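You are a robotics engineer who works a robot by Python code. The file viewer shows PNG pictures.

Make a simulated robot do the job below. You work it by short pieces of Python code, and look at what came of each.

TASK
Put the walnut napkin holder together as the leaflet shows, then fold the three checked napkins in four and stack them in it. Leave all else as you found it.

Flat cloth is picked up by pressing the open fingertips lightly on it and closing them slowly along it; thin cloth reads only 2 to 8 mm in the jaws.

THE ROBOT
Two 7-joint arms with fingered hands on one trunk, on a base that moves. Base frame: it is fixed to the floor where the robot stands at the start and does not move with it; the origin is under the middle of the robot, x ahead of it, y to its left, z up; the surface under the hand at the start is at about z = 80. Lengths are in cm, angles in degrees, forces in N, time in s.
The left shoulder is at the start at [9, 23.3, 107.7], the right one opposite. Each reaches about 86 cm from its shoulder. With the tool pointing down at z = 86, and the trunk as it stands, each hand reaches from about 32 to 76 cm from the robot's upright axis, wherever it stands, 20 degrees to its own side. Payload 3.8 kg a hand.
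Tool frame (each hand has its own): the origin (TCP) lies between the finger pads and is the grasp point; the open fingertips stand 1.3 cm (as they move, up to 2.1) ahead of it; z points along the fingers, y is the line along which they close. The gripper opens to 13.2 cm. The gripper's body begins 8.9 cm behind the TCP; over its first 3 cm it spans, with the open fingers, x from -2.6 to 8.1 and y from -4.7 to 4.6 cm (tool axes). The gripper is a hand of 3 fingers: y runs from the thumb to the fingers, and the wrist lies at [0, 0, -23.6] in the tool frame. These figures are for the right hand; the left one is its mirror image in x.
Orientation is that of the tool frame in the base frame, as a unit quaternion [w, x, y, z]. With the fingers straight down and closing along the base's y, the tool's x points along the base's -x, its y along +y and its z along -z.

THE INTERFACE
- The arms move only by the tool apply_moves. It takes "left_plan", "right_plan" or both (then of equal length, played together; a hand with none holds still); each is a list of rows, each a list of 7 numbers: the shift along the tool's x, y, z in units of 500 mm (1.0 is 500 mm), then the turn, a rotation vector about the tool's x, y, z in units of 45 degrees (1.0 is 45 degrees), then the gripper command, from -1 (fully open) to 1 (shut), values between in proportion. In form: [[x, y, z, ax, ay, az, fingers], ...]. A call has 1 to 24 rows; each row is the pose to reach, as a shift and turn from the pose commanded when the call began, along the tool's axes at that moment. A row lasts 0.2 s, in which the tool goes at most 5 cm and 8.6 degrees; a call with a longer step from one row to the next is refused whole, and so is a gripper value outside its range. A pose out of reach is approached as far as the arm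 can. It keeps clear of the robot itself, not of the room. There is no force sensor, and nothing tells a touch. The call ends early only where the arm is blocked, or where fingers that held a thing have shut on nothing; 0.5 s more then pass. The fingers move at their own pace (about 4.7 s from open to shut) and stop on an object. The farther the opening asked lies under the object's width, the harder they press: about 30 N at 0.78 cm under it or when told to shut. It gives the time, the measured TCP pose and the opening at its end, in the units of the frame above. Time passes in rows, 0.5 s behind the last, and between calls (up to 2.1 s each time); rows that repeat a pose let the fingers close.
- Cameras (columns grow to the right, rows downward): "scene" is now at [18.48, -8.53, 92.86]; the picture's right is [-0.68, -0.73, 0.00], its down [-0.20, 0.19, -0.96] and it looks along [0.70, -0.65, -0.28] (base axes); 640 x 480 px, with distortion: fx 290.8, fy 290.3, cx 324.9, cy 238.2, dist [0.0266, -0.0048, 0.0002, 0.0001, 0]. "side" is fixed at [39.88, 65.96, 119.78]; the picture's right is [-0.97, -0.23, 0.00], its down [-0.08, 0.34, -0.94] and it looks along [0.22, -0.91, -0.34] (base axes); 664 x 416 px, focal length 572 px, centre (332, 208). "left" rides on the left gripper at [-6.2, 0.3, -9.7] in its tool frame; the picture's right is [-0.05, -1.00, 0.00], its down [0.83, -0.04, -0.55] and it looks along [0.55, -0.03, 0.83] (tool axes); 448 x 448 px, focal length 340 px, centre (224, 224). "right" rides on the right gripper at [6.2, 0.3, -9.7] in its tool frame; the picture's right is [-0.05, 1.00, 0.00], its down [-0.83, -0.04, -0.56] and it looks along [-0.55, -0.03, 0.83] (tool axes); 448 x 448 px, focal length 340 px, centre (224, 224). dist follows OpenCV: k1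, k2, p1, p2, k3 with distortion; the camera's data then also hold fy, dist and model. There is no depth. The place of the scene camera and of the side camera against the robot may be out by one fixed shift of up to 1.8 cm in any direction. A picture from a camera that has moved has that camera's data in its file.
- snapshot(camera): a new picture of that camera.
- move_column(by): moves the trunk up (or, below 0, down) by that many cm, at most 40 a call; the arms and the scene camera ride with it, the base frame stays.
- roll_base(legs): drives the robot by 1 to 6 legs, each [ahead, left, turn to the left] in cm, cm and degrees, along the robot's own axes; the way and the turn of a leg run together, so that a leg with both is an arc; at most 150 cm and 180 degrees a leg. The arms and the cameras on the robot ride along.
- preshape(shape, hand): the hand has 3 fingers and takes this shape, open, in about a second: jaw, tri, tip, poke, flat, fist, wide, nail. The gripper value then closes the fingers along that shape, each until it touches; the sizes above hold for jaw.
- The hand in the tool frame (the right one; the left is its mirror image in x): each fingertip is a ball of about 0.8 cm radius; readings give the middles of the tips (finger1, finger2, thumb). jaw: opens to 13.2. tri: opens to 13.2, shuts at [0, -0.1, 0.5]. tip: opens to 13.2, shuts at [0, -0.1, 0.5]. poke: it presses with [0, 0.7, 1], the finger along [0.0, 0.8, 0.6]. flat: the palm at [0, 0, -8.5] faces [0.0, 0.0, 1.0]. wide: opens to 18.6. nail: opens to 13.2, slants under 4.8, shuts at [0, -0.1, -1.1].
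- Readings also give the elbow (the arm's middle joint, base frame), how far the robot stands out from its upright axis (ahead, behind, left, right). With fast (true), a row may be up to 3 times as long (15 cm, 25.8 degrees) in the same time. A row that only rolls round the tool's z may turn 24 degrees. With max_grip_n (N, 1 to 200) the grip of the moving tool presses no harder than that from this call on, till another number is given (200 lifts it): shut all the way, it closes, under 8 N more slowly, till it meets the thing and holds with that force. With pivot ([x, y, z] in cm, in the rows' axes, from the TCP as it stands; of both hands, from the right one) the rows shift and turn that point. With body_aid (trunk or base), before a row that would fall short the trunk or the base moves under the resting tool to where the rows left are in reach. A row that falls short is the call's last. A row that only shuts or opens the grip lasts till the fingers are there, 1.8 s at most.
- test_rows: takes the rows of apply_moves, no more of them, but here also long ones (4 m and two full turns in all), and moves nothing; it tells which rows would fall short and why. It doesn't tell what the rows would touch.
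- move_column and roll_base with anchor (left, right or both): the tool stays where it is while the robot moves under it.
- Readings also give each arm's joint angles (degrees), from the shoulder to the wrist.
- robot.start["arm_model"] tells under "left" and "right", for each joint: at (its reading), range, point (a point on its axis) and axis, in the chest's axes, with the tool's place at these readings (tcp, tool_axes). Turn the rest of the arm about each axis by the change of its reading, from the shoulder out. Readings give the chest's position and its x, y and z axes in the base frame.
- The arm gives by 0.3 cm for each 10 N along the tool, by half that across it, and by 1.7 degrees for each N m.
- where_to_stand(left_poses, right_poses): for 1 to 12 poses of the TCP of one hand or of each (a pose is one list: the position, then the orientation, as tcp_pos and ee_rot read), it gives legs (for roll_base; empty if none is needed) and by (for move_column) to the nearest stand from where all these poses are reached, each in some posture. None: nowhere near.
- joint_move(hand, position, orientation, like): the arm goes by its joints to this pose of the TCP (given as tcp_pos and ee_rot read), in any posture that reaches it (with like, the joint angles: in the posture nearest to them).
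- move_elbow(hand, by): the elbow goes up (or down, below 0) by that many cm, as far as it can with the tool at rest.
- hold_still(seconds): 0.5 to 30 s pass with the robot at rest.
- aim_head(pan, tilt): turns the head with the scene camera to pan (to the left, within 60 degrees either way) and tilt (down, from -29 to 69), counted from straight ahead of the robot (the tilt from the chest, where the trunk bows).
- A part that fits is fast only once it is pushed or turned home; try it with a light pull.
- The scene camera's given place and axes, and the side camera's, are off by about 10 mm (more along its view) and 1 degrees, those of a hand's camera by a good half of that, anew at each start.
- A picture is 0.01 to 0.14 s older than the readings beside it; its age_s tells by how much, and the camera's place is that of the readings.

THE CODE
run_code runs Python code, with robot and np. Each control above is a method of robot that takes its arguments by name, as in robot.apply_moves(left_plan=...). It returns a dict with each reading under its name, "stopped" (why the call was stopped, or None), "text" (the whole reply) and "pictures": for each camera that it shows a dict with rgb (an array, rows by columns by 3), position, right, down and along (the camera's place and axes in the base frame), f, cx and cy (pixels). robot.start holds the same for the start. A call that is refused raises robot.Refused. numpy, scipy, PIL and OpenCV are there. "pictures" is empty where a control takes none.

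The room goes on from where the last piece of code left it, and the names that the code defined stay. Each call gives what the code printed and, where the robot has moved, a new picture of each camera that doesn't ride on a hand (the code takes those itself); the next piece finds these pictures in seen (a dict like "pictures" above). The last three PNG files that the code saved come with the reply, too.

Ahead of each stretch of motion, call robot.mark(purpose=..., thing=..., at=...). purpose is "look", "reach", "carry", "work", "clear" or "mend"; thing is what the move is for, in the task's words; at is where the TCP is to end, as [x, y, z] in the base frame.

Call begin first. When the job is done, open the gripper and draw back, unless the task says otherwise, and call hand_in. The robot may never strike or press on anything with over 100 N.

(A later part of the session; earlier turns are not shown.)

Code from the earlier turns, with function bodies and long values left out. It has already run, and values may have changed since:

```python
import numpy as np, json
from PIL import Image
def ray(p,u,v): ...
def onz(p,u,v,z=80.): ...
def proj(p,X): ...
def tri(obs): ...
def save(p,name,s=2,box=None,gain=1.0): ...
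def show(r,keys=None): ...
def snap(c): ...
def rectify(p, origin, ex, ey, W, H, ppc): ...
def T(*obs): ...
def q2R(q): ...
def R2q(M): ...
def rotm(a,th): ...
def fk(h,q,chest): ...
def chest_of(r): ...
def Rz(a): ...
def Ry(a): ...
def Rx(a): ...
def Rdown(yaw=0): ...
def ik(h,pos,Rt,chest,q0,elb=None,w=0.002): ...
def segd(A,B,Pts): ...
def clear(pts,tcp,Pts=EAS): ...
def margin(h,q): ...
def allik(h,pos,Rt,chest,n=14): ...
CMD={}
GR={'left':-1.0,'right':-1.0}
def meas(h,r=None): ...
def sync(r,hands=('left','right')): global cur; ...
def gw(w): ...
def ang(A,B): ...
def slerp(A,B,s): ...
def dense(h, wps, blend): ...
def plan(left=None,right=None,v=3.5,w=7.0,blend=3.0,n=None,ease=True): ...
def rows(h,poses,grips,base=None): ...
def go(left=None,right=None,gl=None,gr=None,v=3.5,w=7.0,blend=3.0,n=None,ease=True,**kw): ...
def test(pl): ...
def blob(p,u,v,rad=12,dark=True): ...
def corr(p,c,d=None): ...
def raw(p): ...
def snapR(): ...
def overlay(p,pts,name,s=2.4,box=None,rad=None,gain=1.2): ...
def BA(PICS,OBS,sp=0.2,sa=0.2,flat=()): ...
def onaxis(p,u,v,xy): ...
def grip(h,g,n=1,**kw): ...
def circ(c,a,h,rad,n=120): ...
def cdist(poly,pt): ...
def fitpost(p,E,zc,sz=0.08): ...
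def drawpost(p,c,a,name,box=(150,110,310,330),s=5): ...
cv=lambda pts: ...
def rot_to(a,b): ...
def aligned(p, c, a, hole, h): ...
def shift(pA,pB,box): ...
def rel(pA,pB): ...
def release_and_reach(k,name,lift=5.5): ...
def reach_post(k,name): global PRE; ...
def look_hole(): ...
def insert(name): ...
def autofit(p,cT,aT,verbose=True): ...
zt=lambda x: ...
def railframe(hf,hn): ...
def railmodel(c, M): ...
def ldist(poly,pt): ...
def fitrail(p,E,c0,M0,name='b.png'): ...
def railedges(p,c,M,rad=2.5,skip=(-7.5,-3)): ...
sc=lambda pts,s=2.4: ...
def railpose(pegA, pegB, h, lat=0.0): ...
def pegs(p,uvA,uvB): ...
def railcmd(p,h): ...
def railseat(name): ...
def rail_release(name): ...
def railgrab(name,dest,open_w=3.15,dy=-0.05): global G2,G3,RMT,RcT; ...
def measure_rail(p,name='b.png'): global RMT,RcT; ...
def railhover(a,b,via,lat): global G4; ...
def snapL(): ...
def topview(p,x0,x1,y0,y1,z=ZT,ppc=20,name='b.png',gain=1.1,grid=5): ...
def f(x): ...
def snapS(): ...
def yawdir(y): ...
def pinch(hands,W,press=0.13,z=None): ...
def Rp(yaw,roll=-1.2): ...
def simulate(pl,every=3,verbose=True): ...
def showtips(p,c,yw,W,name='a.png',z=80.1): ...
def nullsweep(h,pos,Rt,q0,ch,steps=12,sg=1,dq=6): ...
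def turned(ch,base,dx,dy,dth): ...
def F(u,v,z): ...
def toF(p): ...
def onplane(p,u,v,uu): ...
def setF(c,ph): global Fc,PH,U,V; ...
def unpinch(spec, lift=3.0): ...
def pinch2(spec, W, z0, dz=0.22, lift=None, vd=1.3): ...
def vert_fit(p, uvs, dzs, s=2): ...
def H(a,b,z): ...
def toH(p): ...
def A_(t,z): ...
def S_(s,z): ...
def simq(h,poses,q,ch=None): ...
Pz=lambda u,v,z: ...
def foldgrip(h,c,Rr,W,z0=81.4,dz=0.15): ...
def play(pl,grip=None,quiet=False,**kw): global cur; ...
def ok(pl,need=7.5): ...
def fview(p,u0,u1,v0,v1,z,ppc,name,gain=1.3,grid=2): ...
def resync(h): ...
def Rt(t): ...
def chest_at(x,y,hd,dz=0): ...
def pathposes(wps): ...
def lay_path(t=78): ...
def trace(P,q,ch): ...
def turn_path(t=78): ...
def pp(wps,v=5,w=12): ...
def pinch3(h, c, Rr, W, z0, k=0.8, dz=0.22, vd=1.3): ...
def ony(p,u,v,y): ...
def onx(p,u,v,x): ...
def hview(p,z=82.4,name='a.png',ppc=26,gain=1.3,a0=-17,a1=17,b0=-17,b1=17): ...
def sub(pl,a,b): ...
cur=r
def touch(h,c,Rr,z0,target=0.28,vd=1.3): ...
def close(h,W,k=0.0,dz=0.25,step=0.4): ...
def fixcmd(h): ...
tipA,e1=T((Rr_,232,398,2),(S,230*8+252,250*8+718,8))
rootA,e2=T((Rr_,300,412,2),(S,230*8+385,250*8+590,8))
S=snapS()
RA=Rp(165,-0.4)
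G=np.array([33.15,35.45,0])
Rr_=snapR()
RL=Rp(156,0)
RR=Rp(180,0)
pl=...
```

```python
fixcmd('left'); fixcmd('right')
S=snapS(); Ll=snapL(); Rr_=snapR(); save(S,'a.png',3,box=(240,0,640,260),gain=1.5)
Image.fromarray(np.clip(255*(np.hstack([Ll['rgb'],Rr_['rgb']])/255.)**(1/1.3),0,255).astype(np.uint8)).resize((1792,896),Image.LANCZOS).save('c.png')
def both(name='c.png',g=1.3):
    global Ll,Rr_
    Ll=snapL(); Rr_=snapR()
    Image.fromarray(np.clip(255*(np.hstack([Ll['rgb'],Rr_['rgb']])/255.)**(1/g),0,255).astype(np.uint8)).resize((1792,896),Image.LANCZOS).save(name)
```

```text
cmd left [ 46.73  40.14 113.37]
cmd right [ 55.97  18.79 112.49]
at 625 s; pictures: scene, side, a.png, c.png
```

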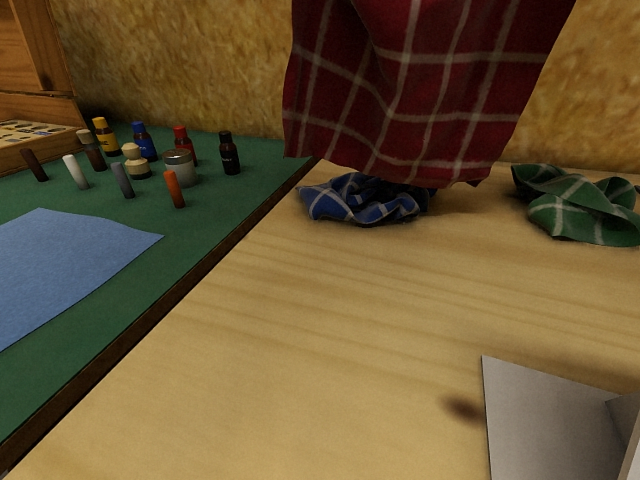

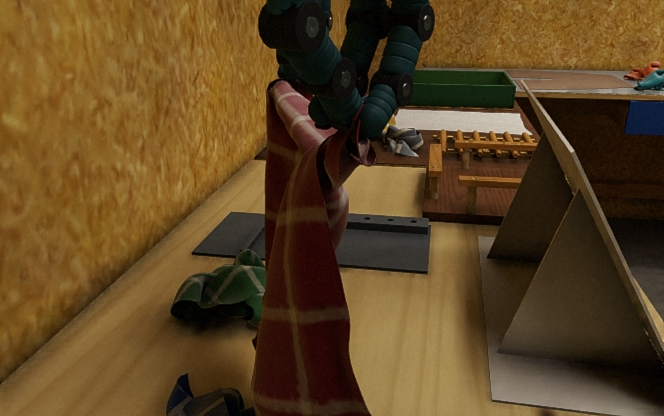

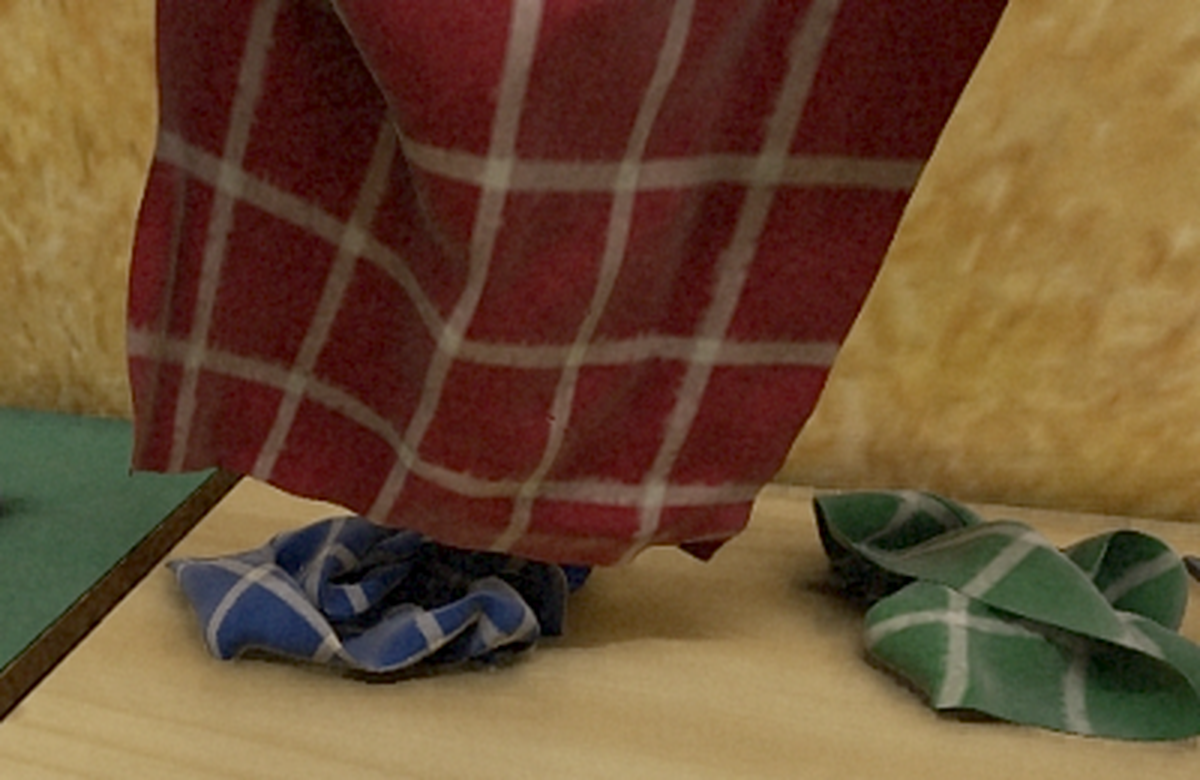

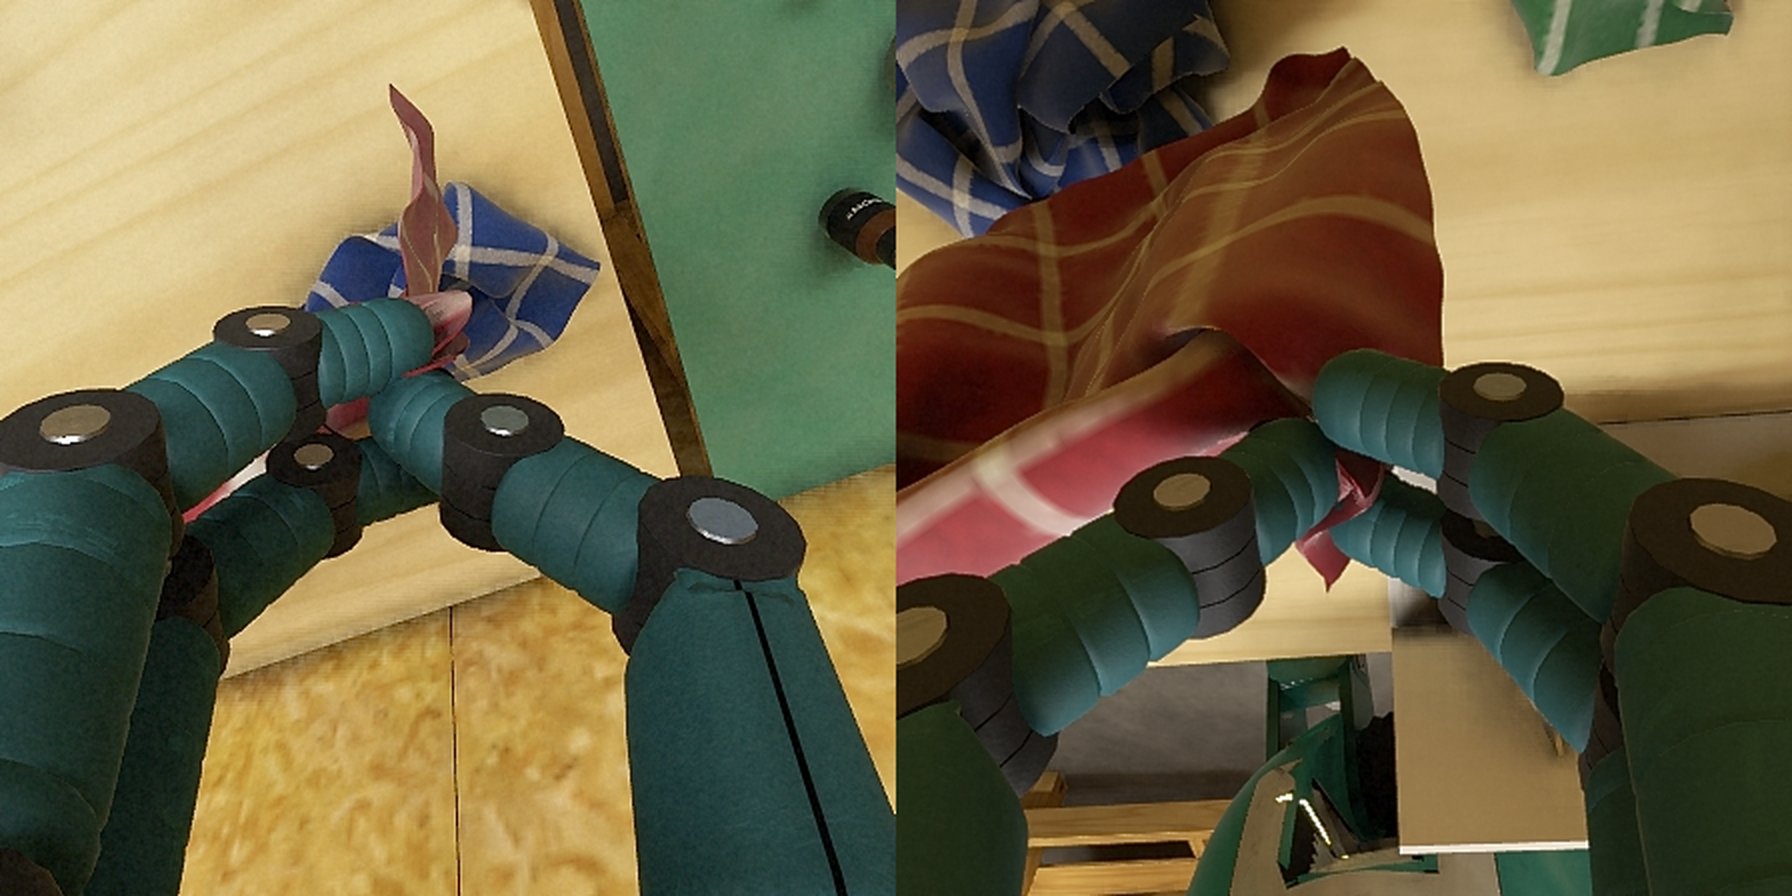

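```python
bl,e=T((S,240*3+133,470,3),(Ll,392,86,2)); print(bl,toF(bl),e)
br,e=T((S,240*3+710,560,3),(Rr_,1345-896,48,2)); print(br,toF(br),e)
print(toF(CMD['left'][0]),toF(CMD['right'][0]))
```

```text
[43.52 39.52 92.31] [-2.9 12.4 92.3] [0.14, 0.14]
[60.71 18.57 85.11] [  4.8 -13.6  85.1] [0.12, 0.12]
[  0.3  11.7 113.4] [  0.5 -11.5 112.5]
at 625 s; pictures: none, as the robot has not moved
```

```python
robot.mark(purpose='look',thing='red checked napkin',at=[51,29,112])
r=robot.aim_head(pan=10,tilt=12); cur=r
S2=snapS(); save(S2,'a.png',3,box=(220,30,640,400),gain=1.6); SD=snap('side'); save(SD,'b.png',4,box=(220,30,440,300),gain=1.7)
```

```text
at 627 s; pictures: scene, side, a.png, b.png
```

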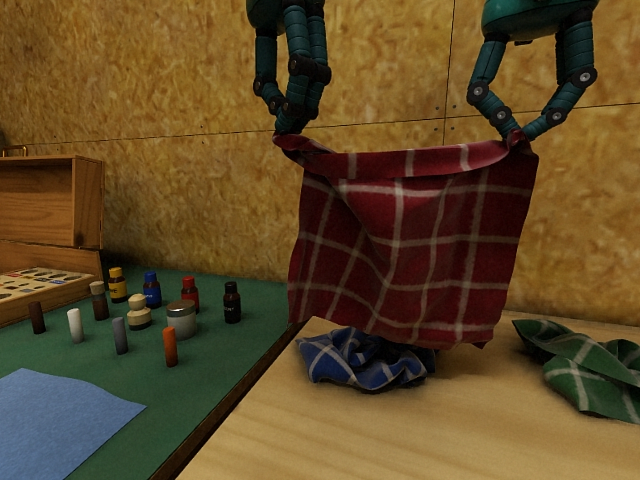

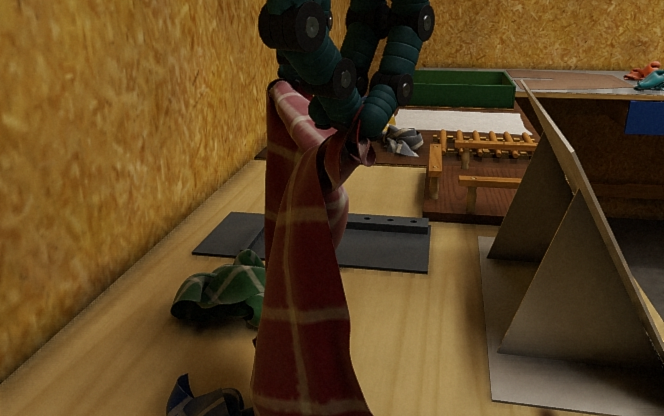

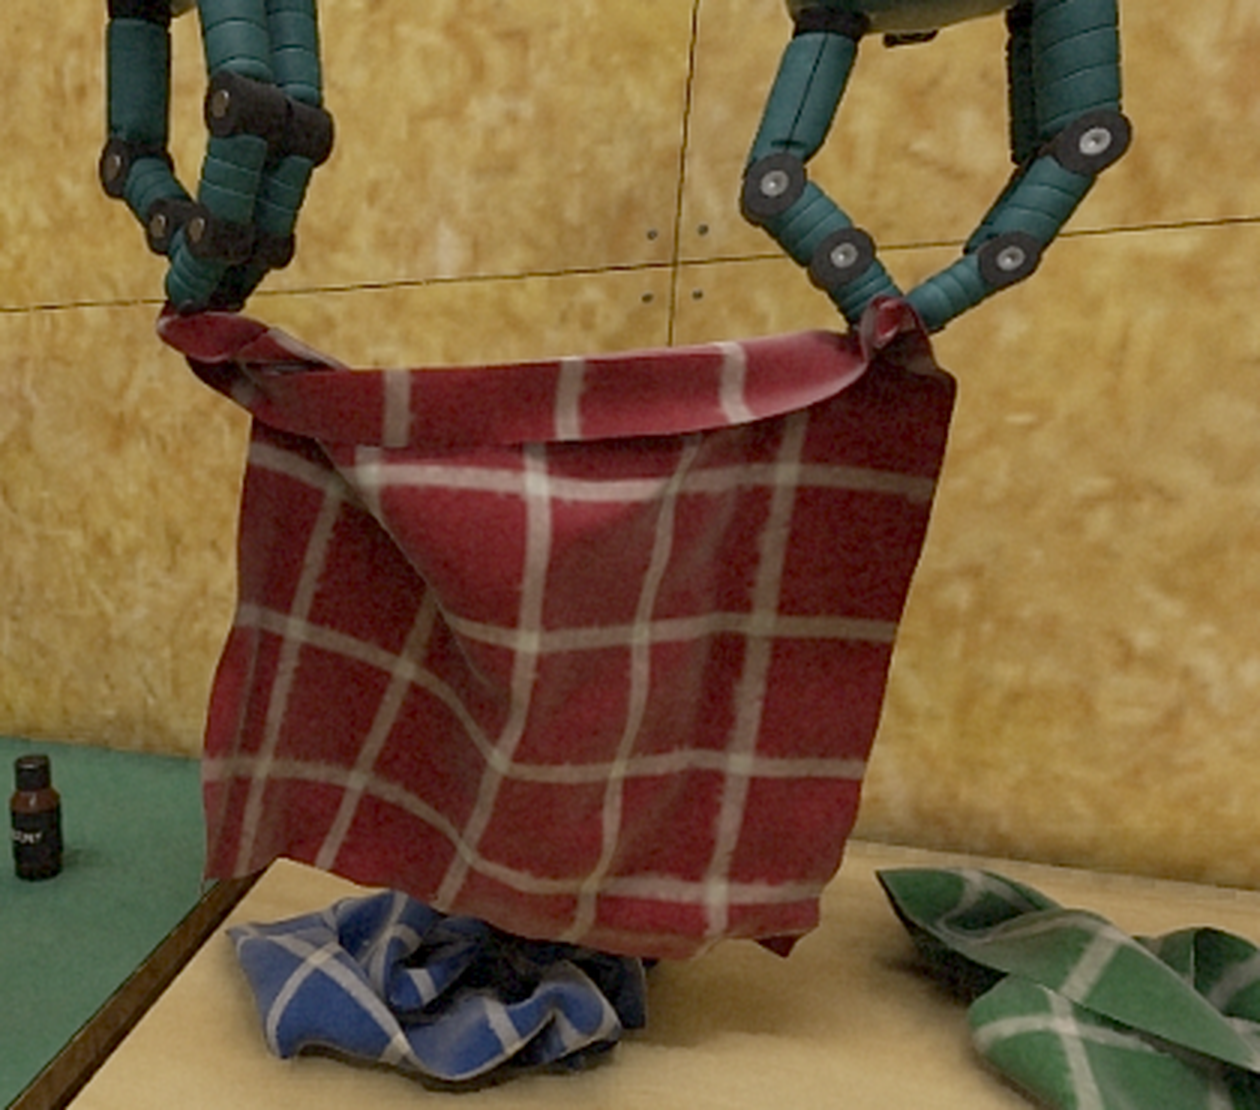

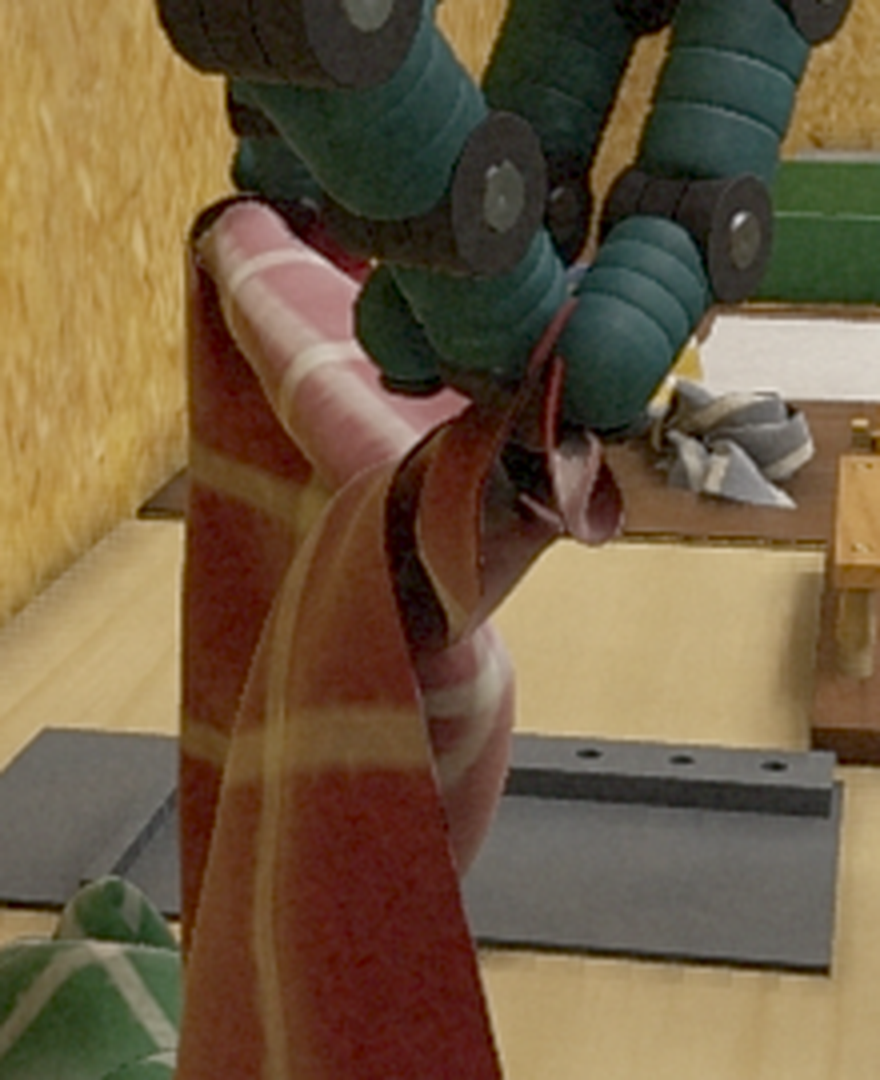

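```python
cur=robot.aim_head(pan=10,tilt=36)
robot.mark(purpose='mend',thing='red checked napkin (lay it out flat)',at=list(map(float,F(-15,0,87))))
pl=plan(right=[(F(-3.5,-11.8,112),RR),(F(-5,-11.8,108),RR),(F(-9.5,-11.8,102.5),RR),(F(-14.5,-11.3,95),RR)],
        left=[(F(-0.5,11.6,107.5),RL),(F(-1.5,11.6,101.5),RL),(F(-7,11.6,96.5),RL),(F(-13.5,11.6,90),RL)],v=2.4,blend=2.5)
if ok(pl): play(pl)
S=snapS(); save(S,'a.png',3,box=(200,90,640,360),gain=1.4); fview(S,-20,8,-22,22,80.3,25,'b.png')
```

```text
left end q [ 84.  47. -79. 108. -95.  81. 132.] elbow [ 19.  60. 118.] wrist [ 34.  35. 114.] min clear [43.2 20.2 19.3] margin 14 ik err 0.0
right end q [ 117.   52. -116.  105.  -68.   57.  -14.] elbow [ 33. -11. 134.] wrist [ 42.  13. 119.] min clear [23.3 15.8 11.1] margin 27 ik err 0.0
t=631.7 left at [33.67 34.37 90.32] err [-0.37 -0.23  0.32] ang 0.27 w 0.0 q [84.0, 47.0, -77.9, 108.9, -94.5, 82.1, 132.7] elb [19.39, 60.41, 118.2]
t=631.7 right at [41.83 13.14 95.24] err [-0.24  0.01  0.24] ang 0.32 w 0.7 q [118.2, 51.4, -117.1, 105.8, -67.8, 56.5, -13.7] elb [32.9, -10.9, 134.39]
at 632 s; pictures: scene, side, a.png, b.png
```

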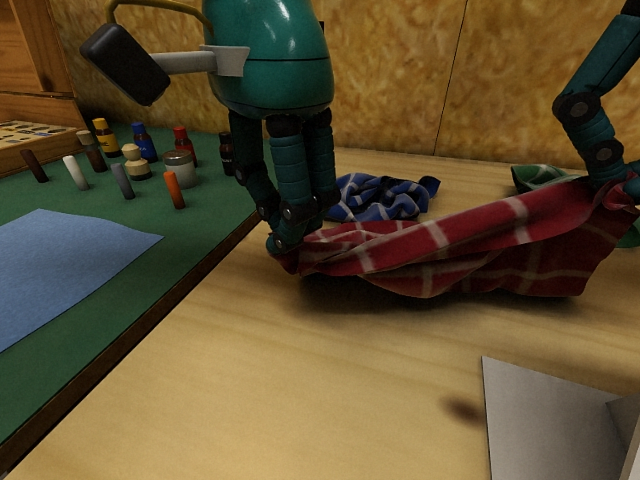

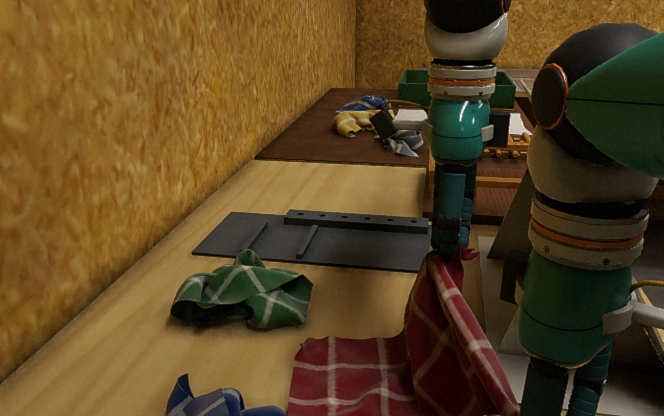

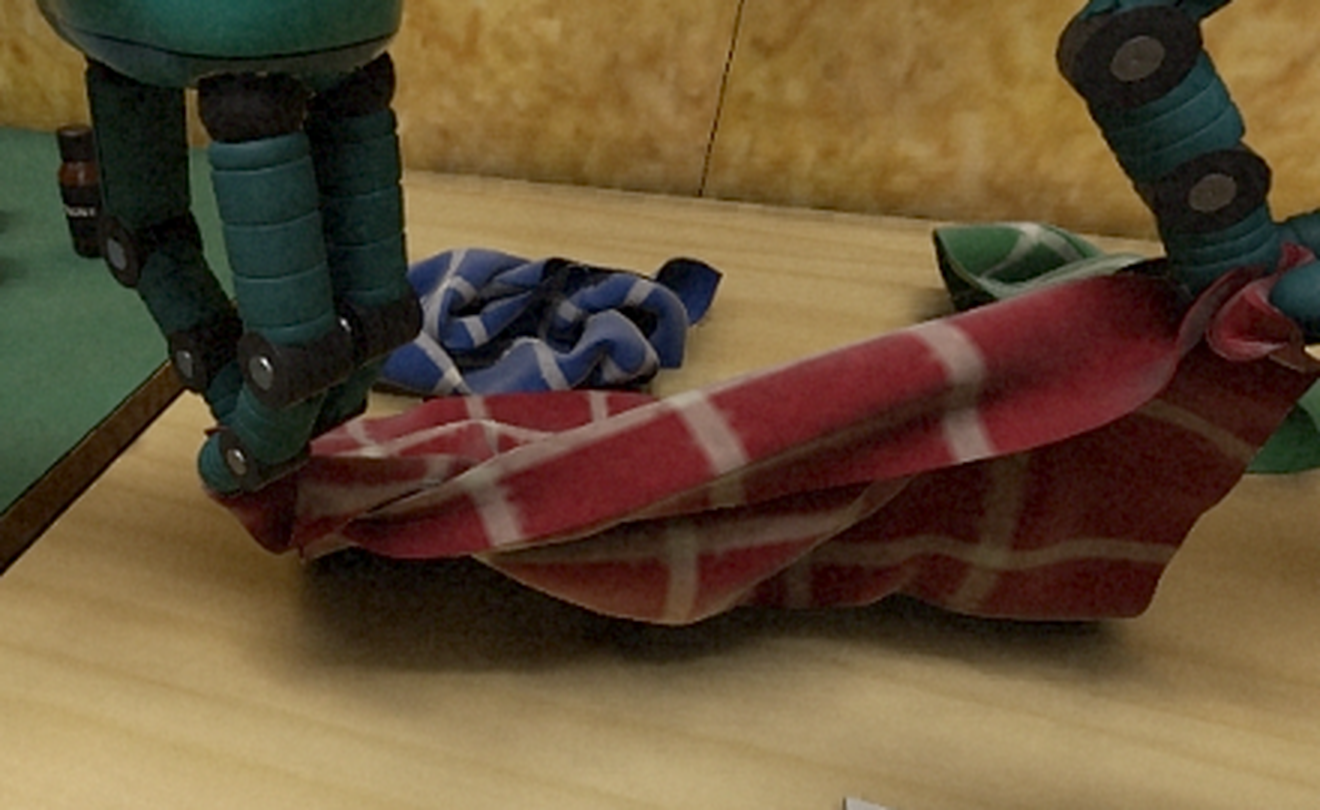

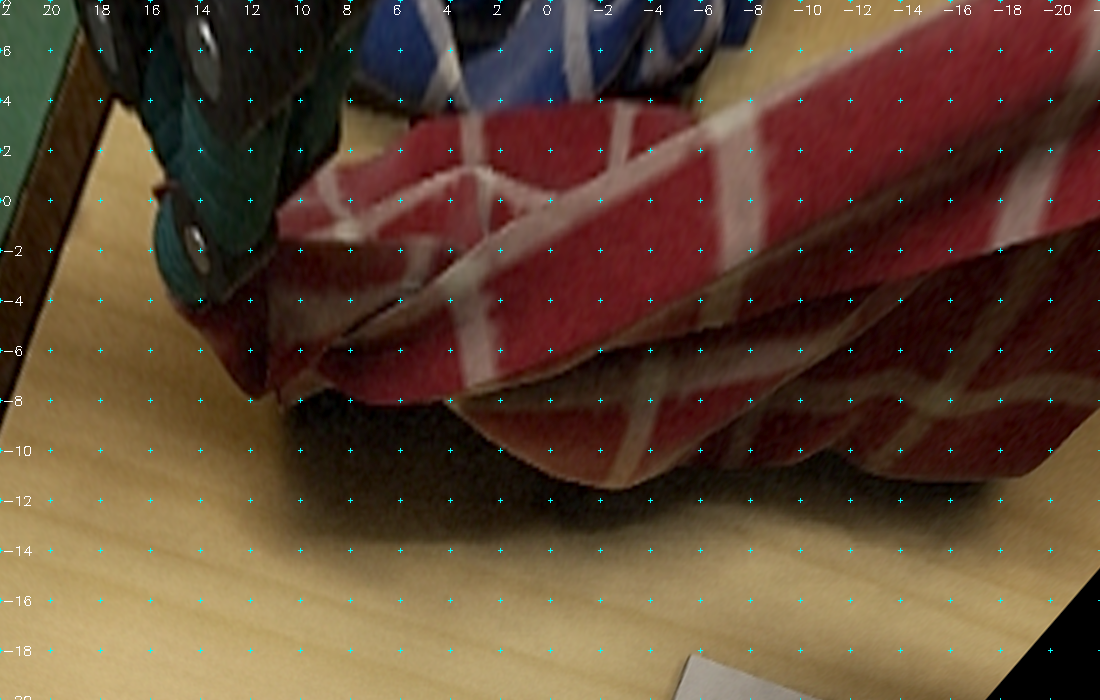

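```python
pl=plan(right=[(F(-16,-9.5,86.5),RR)],left=[(F(-17.5,12,84.5),RL)],v=2.4)
n=len(pl['left'])
for h in pl: pl[h]+= [pl[h][-1]]*4+[(pl[h][-1][0]+[0,0,z],pl[h][-1][1]) for z in (1,3)]
g=[1]*n+[gw(w) for w in (1.3,2,2.6,3.2,3.8,4.3)]
if ok(pl): play(pl,{'left':g,'right':g})
robot.mark(purpose='reach',thing='red checked napkin (two corners)',at=list(map(float,F(-2,-11,81.2))))
pl=plan(right=[(F(-10,-10.5,92),Rp(170,0)),(F(-3,-11.5,89),Rp(158,0))],left=[(F(-11,12.5,91),Rp(140,0)),(F(-4,12.5,89),Rp(118,0))],v=3,w=7)
if ok(pl): play(pl)
S=snapS(); fview(S,-24,8,-22,22,80.3,25,'b.png'); both()
```

```text
left end q [  81.   47.  -80.  115. -100.   80.  139.] elbow [ 19.  61. 117.] wrist [ 30.  33. 111.] min clear [43.7 17.8 17.8] margin 29 ik err 0.01
right end q [ 114.   46. -120.  107.  -74.   50.   -7.] elbow [ 34.  -8. 132.] wrist [ 40.  14. 113.] min clear [20.5  9.4  9.1] margin 26 ik err 0.01
t=635.9 left at [29.8  33.25 87.86] err [-0.4  -0.16  0.36] ang 0.27 w 4.2 q [81.6, 46.9, -80.5, 116.2, -98.9, 80.2, 140.1] elb [19.02, 60.7, 116.89]
t=635.9 right at [39.76 14.19 89.65] err [-0.22 -0.01  0.15] ang 0.41 w 4.2 q [114.4, 46.1, -120.2, 107.7, -74.2, 49.3, -6.2] elb [34.2, -8.51, 132.12]
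left end q [ 85.  44. -79.  86. -92.  80.  76.] elbow [ 20.  59. 118.] wrist [ 42.  39. 113.] min clear [43.1 18.9 18.4] margin 31 ik err 0.0
right end q [ 105.   35. -116.   69.  -60.   60.  -12.] elbow [ 36.  -3. 126.] wrist [ 53.  17. 113.] min clear [17.6 11.8 10.1] margin 28 ik err 0.0
t=637.9 left at [42.08 38.94 89.23] err [-0.35 -0.2   0.23] ang 0.52 w 4.22 q [84.3, 43.8, -78.6, 87.3, -91.9, 80.5, 76.3] elb [20.39, 58.99, 117.8]
t=637.9 right at [52.55 17.41 89.11] err [-0.18 -0.03  0.11] ang 0.37 w 4.25 q [105.5, 35.2, -115.2, 69.9, -60.0, 60.2, -11.4] elb [35.89, -3.39, 126.31]
at 638 s; pictures: scene, side, b.png, c.png
```

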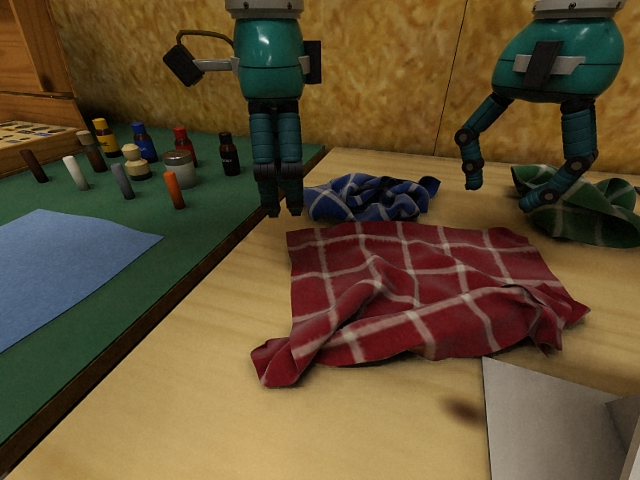

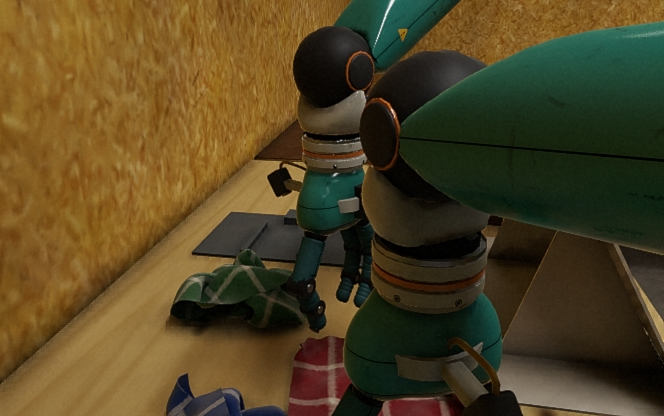

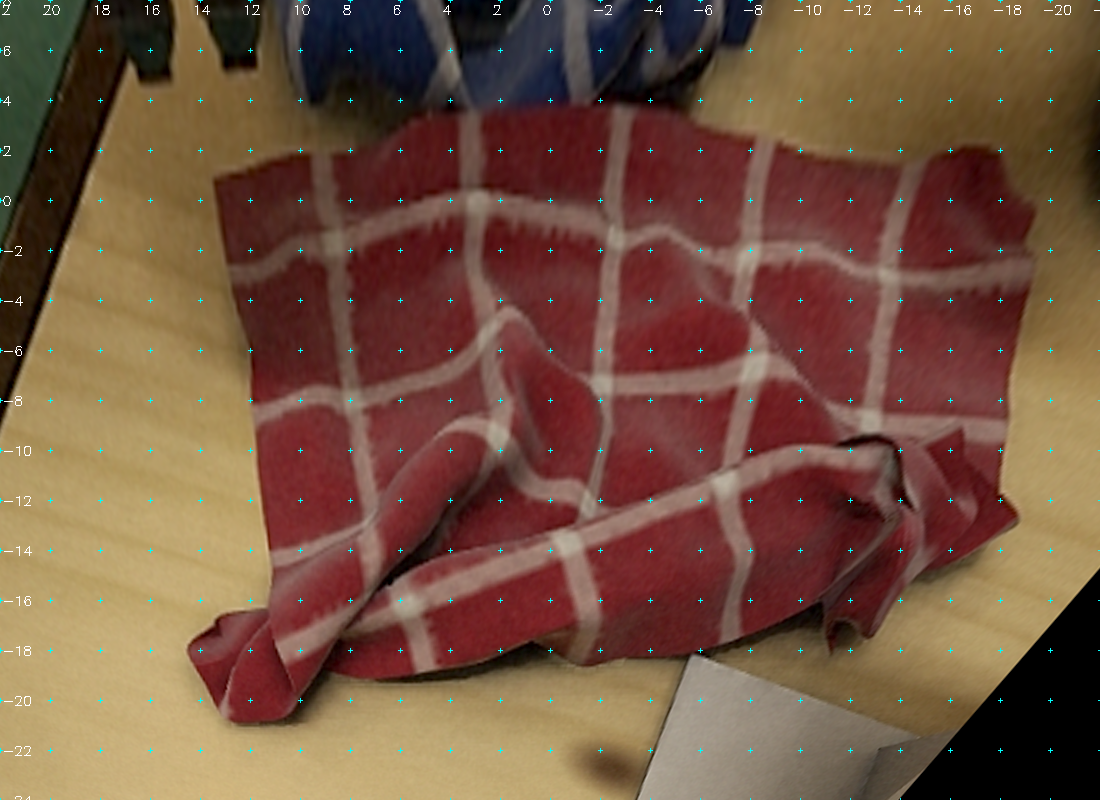

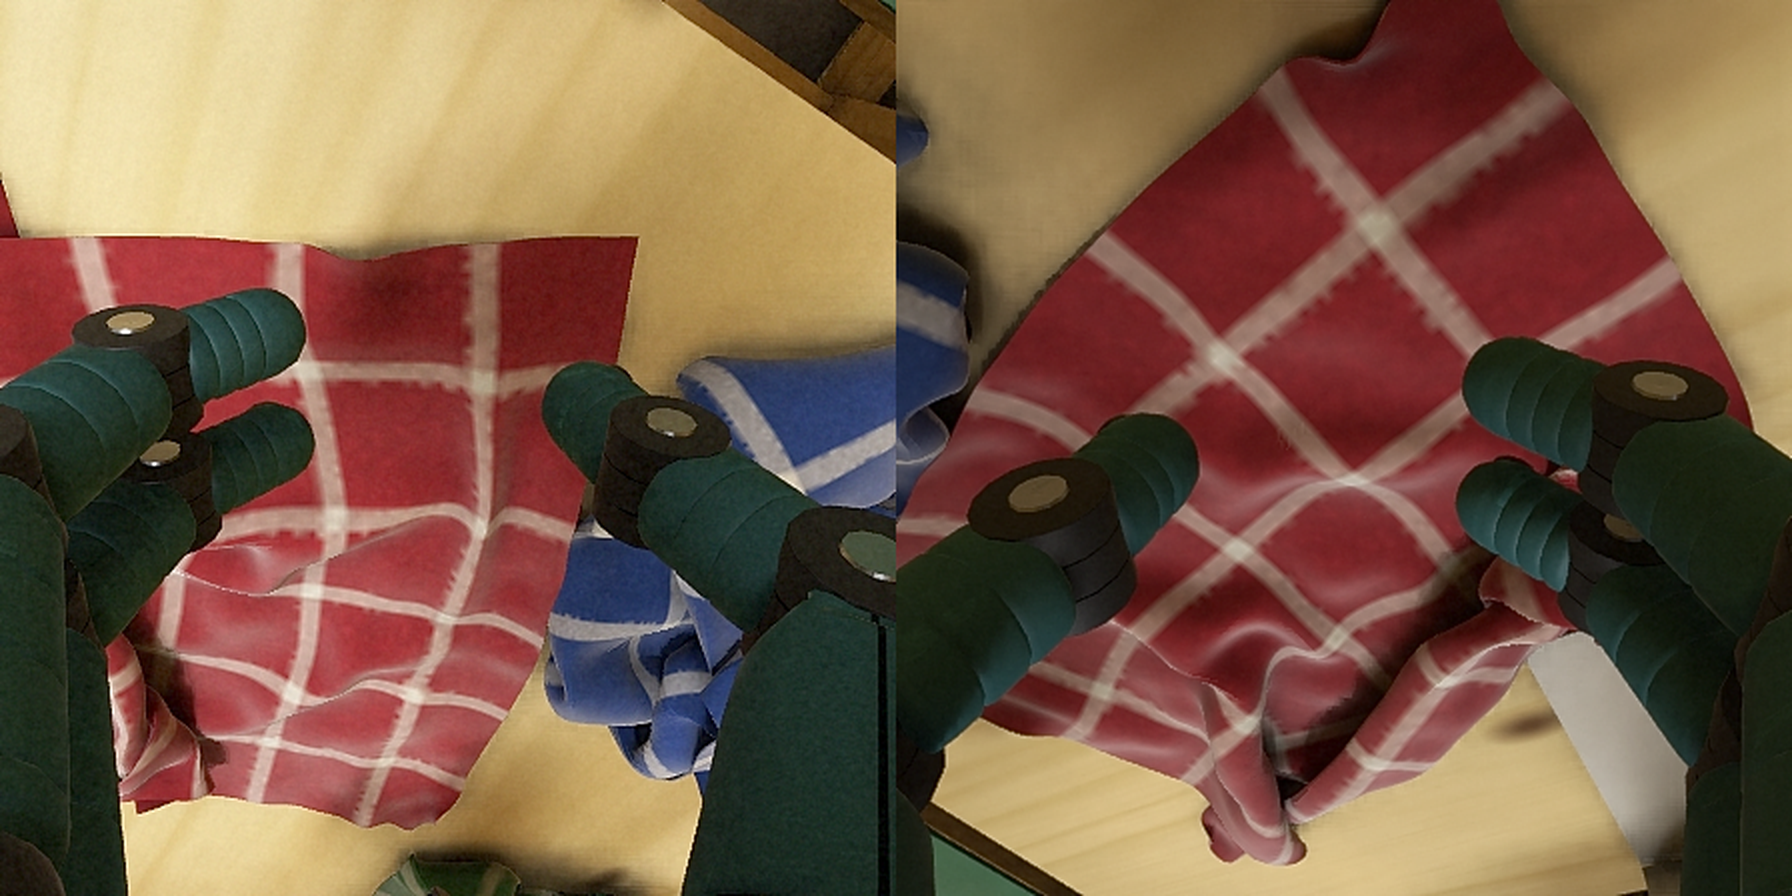

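```python
fixcmd('left'); fixcmd('right')
cl=onz(Ll,638/2,237/2,80.3); print(cl,toF(cl))
YL,YR=68,158; RL=Rp(YL,-0.4); RR=Rp(YR,-0.4)
GL=F(*(toF(cl)[:2]+[-2.8,-2.8]),0); GRp=F(-1.4,-15.9,0)
pl=plan(left=[(np.r_[GL[:2],84.2],RL)],right=[(np.r_[GRp[:2],84.2],RR)],v=2.5,w=8)
if ok(pl): play(pl,{'left':gw(4.2),'right':gw(4.2)})
Ll=snapL(); Rr_=snapR(); showtips(Ll,GL,YL,4.2,'a.png',z=80.3); showtips(Rr_,GRp,YR,4.2,'b.png',z=80.3)
```

```text
cmd left [42.03 39.03 89.15]
cmd right [52.4  17.46 89.02]
[46.69 42.41 80.3 ] [ 1.2 13.8 80.3]
left end q [ 82.  36. -81.  74. -94.  77.  20.] elbow [ 22.  56. 115.] wrist [ 45.  39. 108.] min clear [40.7 26.6 26.2] margin 35 ik err 0.01
right end q [  98.   33. -115.   59.  -60.   60.  -20.] elbow [ 36.  -4. 122.] wrist [ 56.  14. 108.] min clear [14.  14.7 21.9] margin 31 ik err 0.0
t=639.8 left at [45.27 38.65 84.34] err [ 0.04 -0.05  0.14] ang 0.21 w 4.2 q [82.2, 36.3, -81.1, 74.3, -93.9, 76.8, 20.0] elb [21.89, 55.79, 115.1]
t=639.8 right at [56.03 13.98 84.44] err [ 0.11 -0.04  0.24] ang 0.32 w 4.25 q [98.0, 33.7, -114.9, 59.3, -60.6, 59.8, -19.9] elb [36.38, -3.79, 121.81]
at 640 s; pictures: scene, side, a.png, b.png
```

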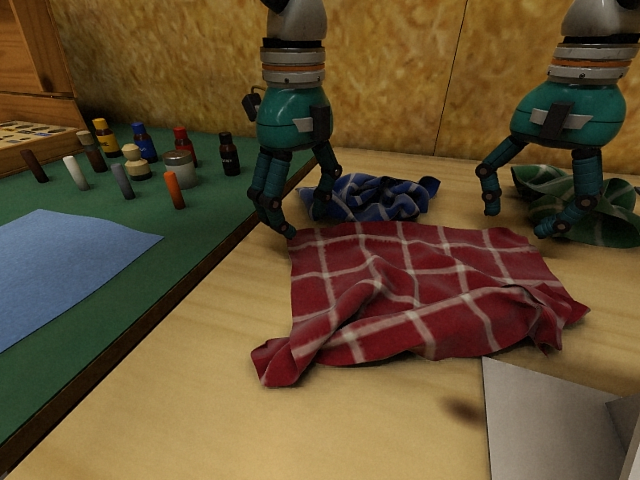

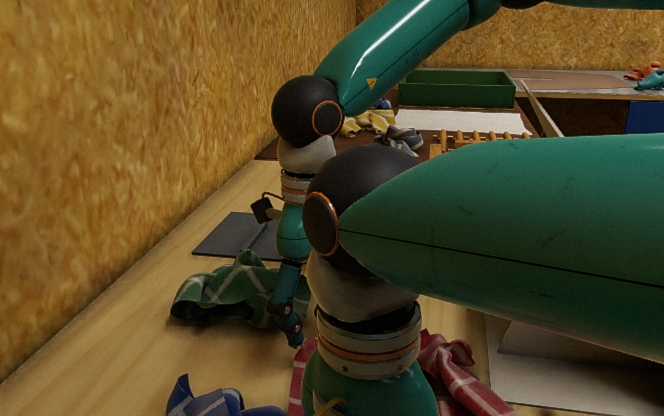

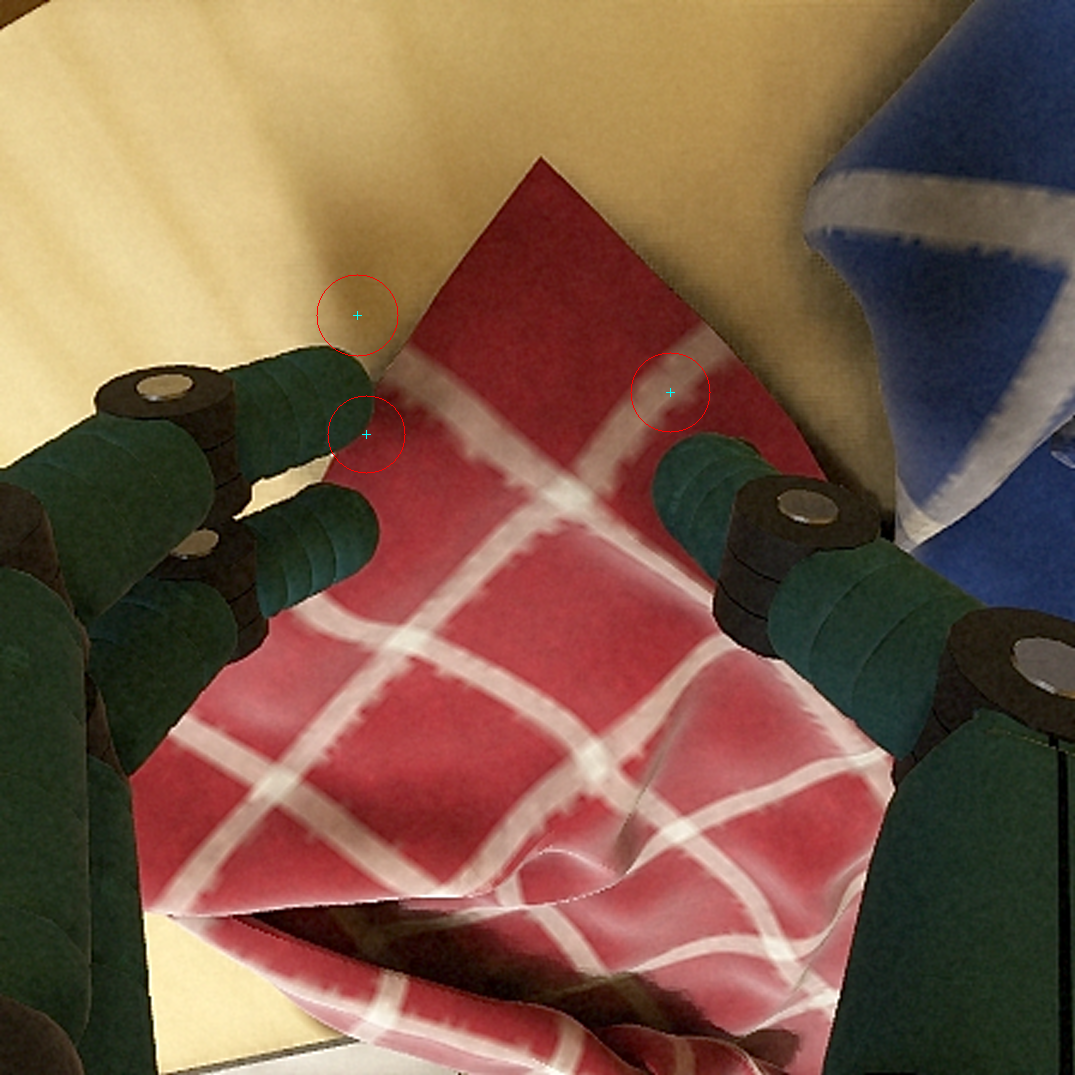

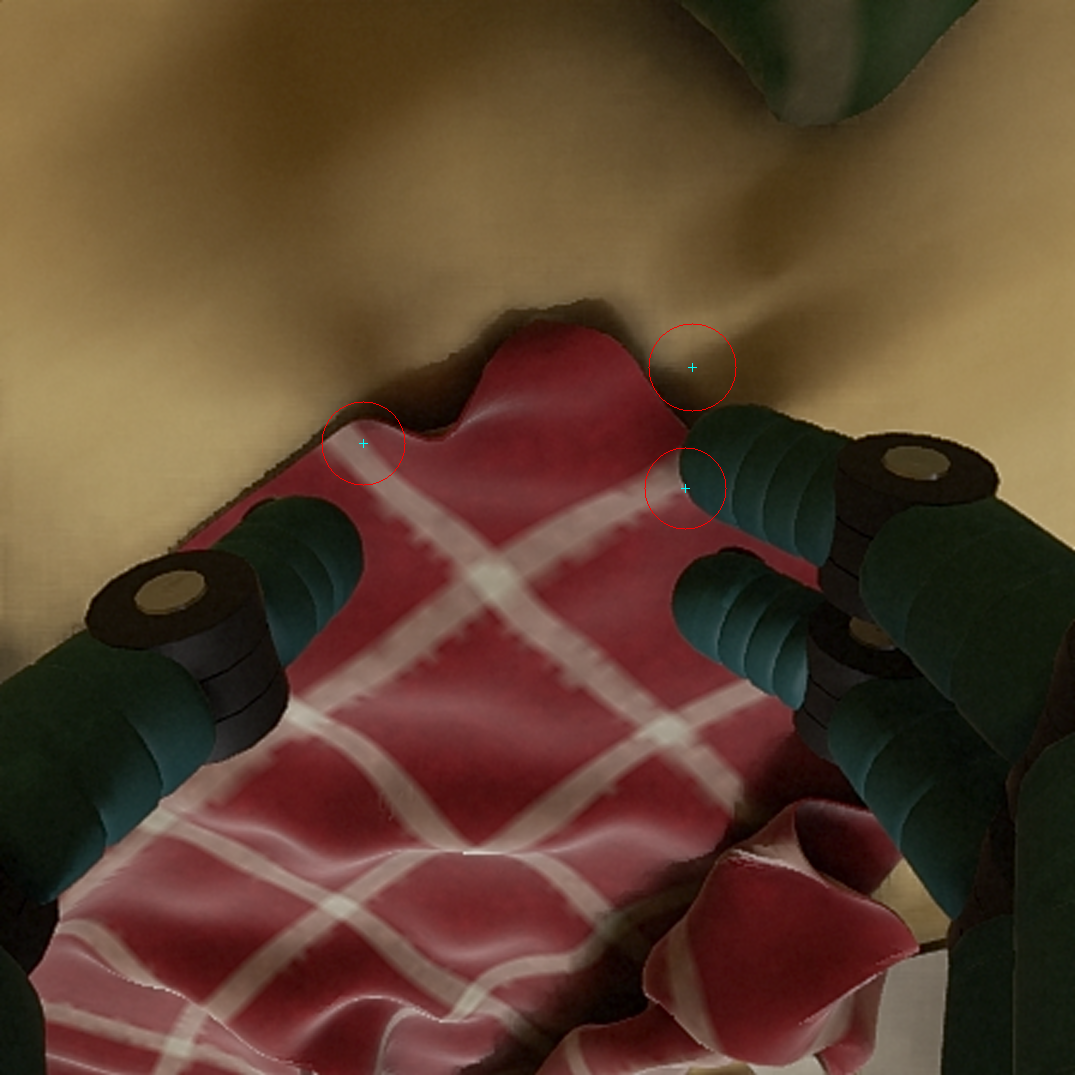

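```python
def dirv(a): return np.array([np.cos(np.radians(a)),np.sin(np.radians(a)),0])
GL2=GL-0.7*yawdir(YL)+0.5*dirv(248); GR2=GRp+0.75*dirv(158)-0.1*yawdir(YR)
def pinchS(spec,W,z0,dz=0.22,step=0.32,vd=1.3):
    pl=plan(**{h:[(np.r_[c[:2],z0[h]],Rr)] for h,(c,Rr) in spec.items()},v=vd); G_={}
    ws=list(np.arange(W-step,0.3,-step))+[0,0,0]
    for h in pl:
        n=len(pl[h]); p,Rr=pl[h][-1]
        pl[h]+=[(p-[0,0,dz*min(1,(i+1)/(0.7*(len(ws)-3)))],Rr) for i in range(len(ws))]; G_[h]=[GR[h]]*n+[gw(w) for w in ws]
    r=play(pl,G_)
    for h in pl: print(h,r[h+'_fingertips'])
    return r
r=pinchS({'left':(GL2,RL),'right':(GR2,RR)},4.2,{'left':81.1,'right':81.1})
both()
```

```text
t=647.4 left at [45.75 37.98 81.13] err [0.06 0.01 0.25] ang 0.28 w 0.42 q [80.2, 32.6, -82.2, 69.3, -95.4, 74.4, 18.7] elb [22.3, 54.3, 113.2]
t=647.4 right at [55.4  14.33 81.3 ] err [ 0.13 -0.06  0.42] ang 0.23 w 0.65 q [95.0, 31.4, -115.2, 57.6, -61.9, 57.6, -19.6] elb [36.39, -3.11, 119.79]
left [[-1.23, 0.19, 0.13], [1.24, 0.56, 0.32], [0.04, -0.51, 0.08]]
right [[1.15, 0.69, 0.27], [-1.14, 0.49, 0.25], [0.03, -0.51, 0.04]]
at 647 s; pictures: scene, side, c.png
```

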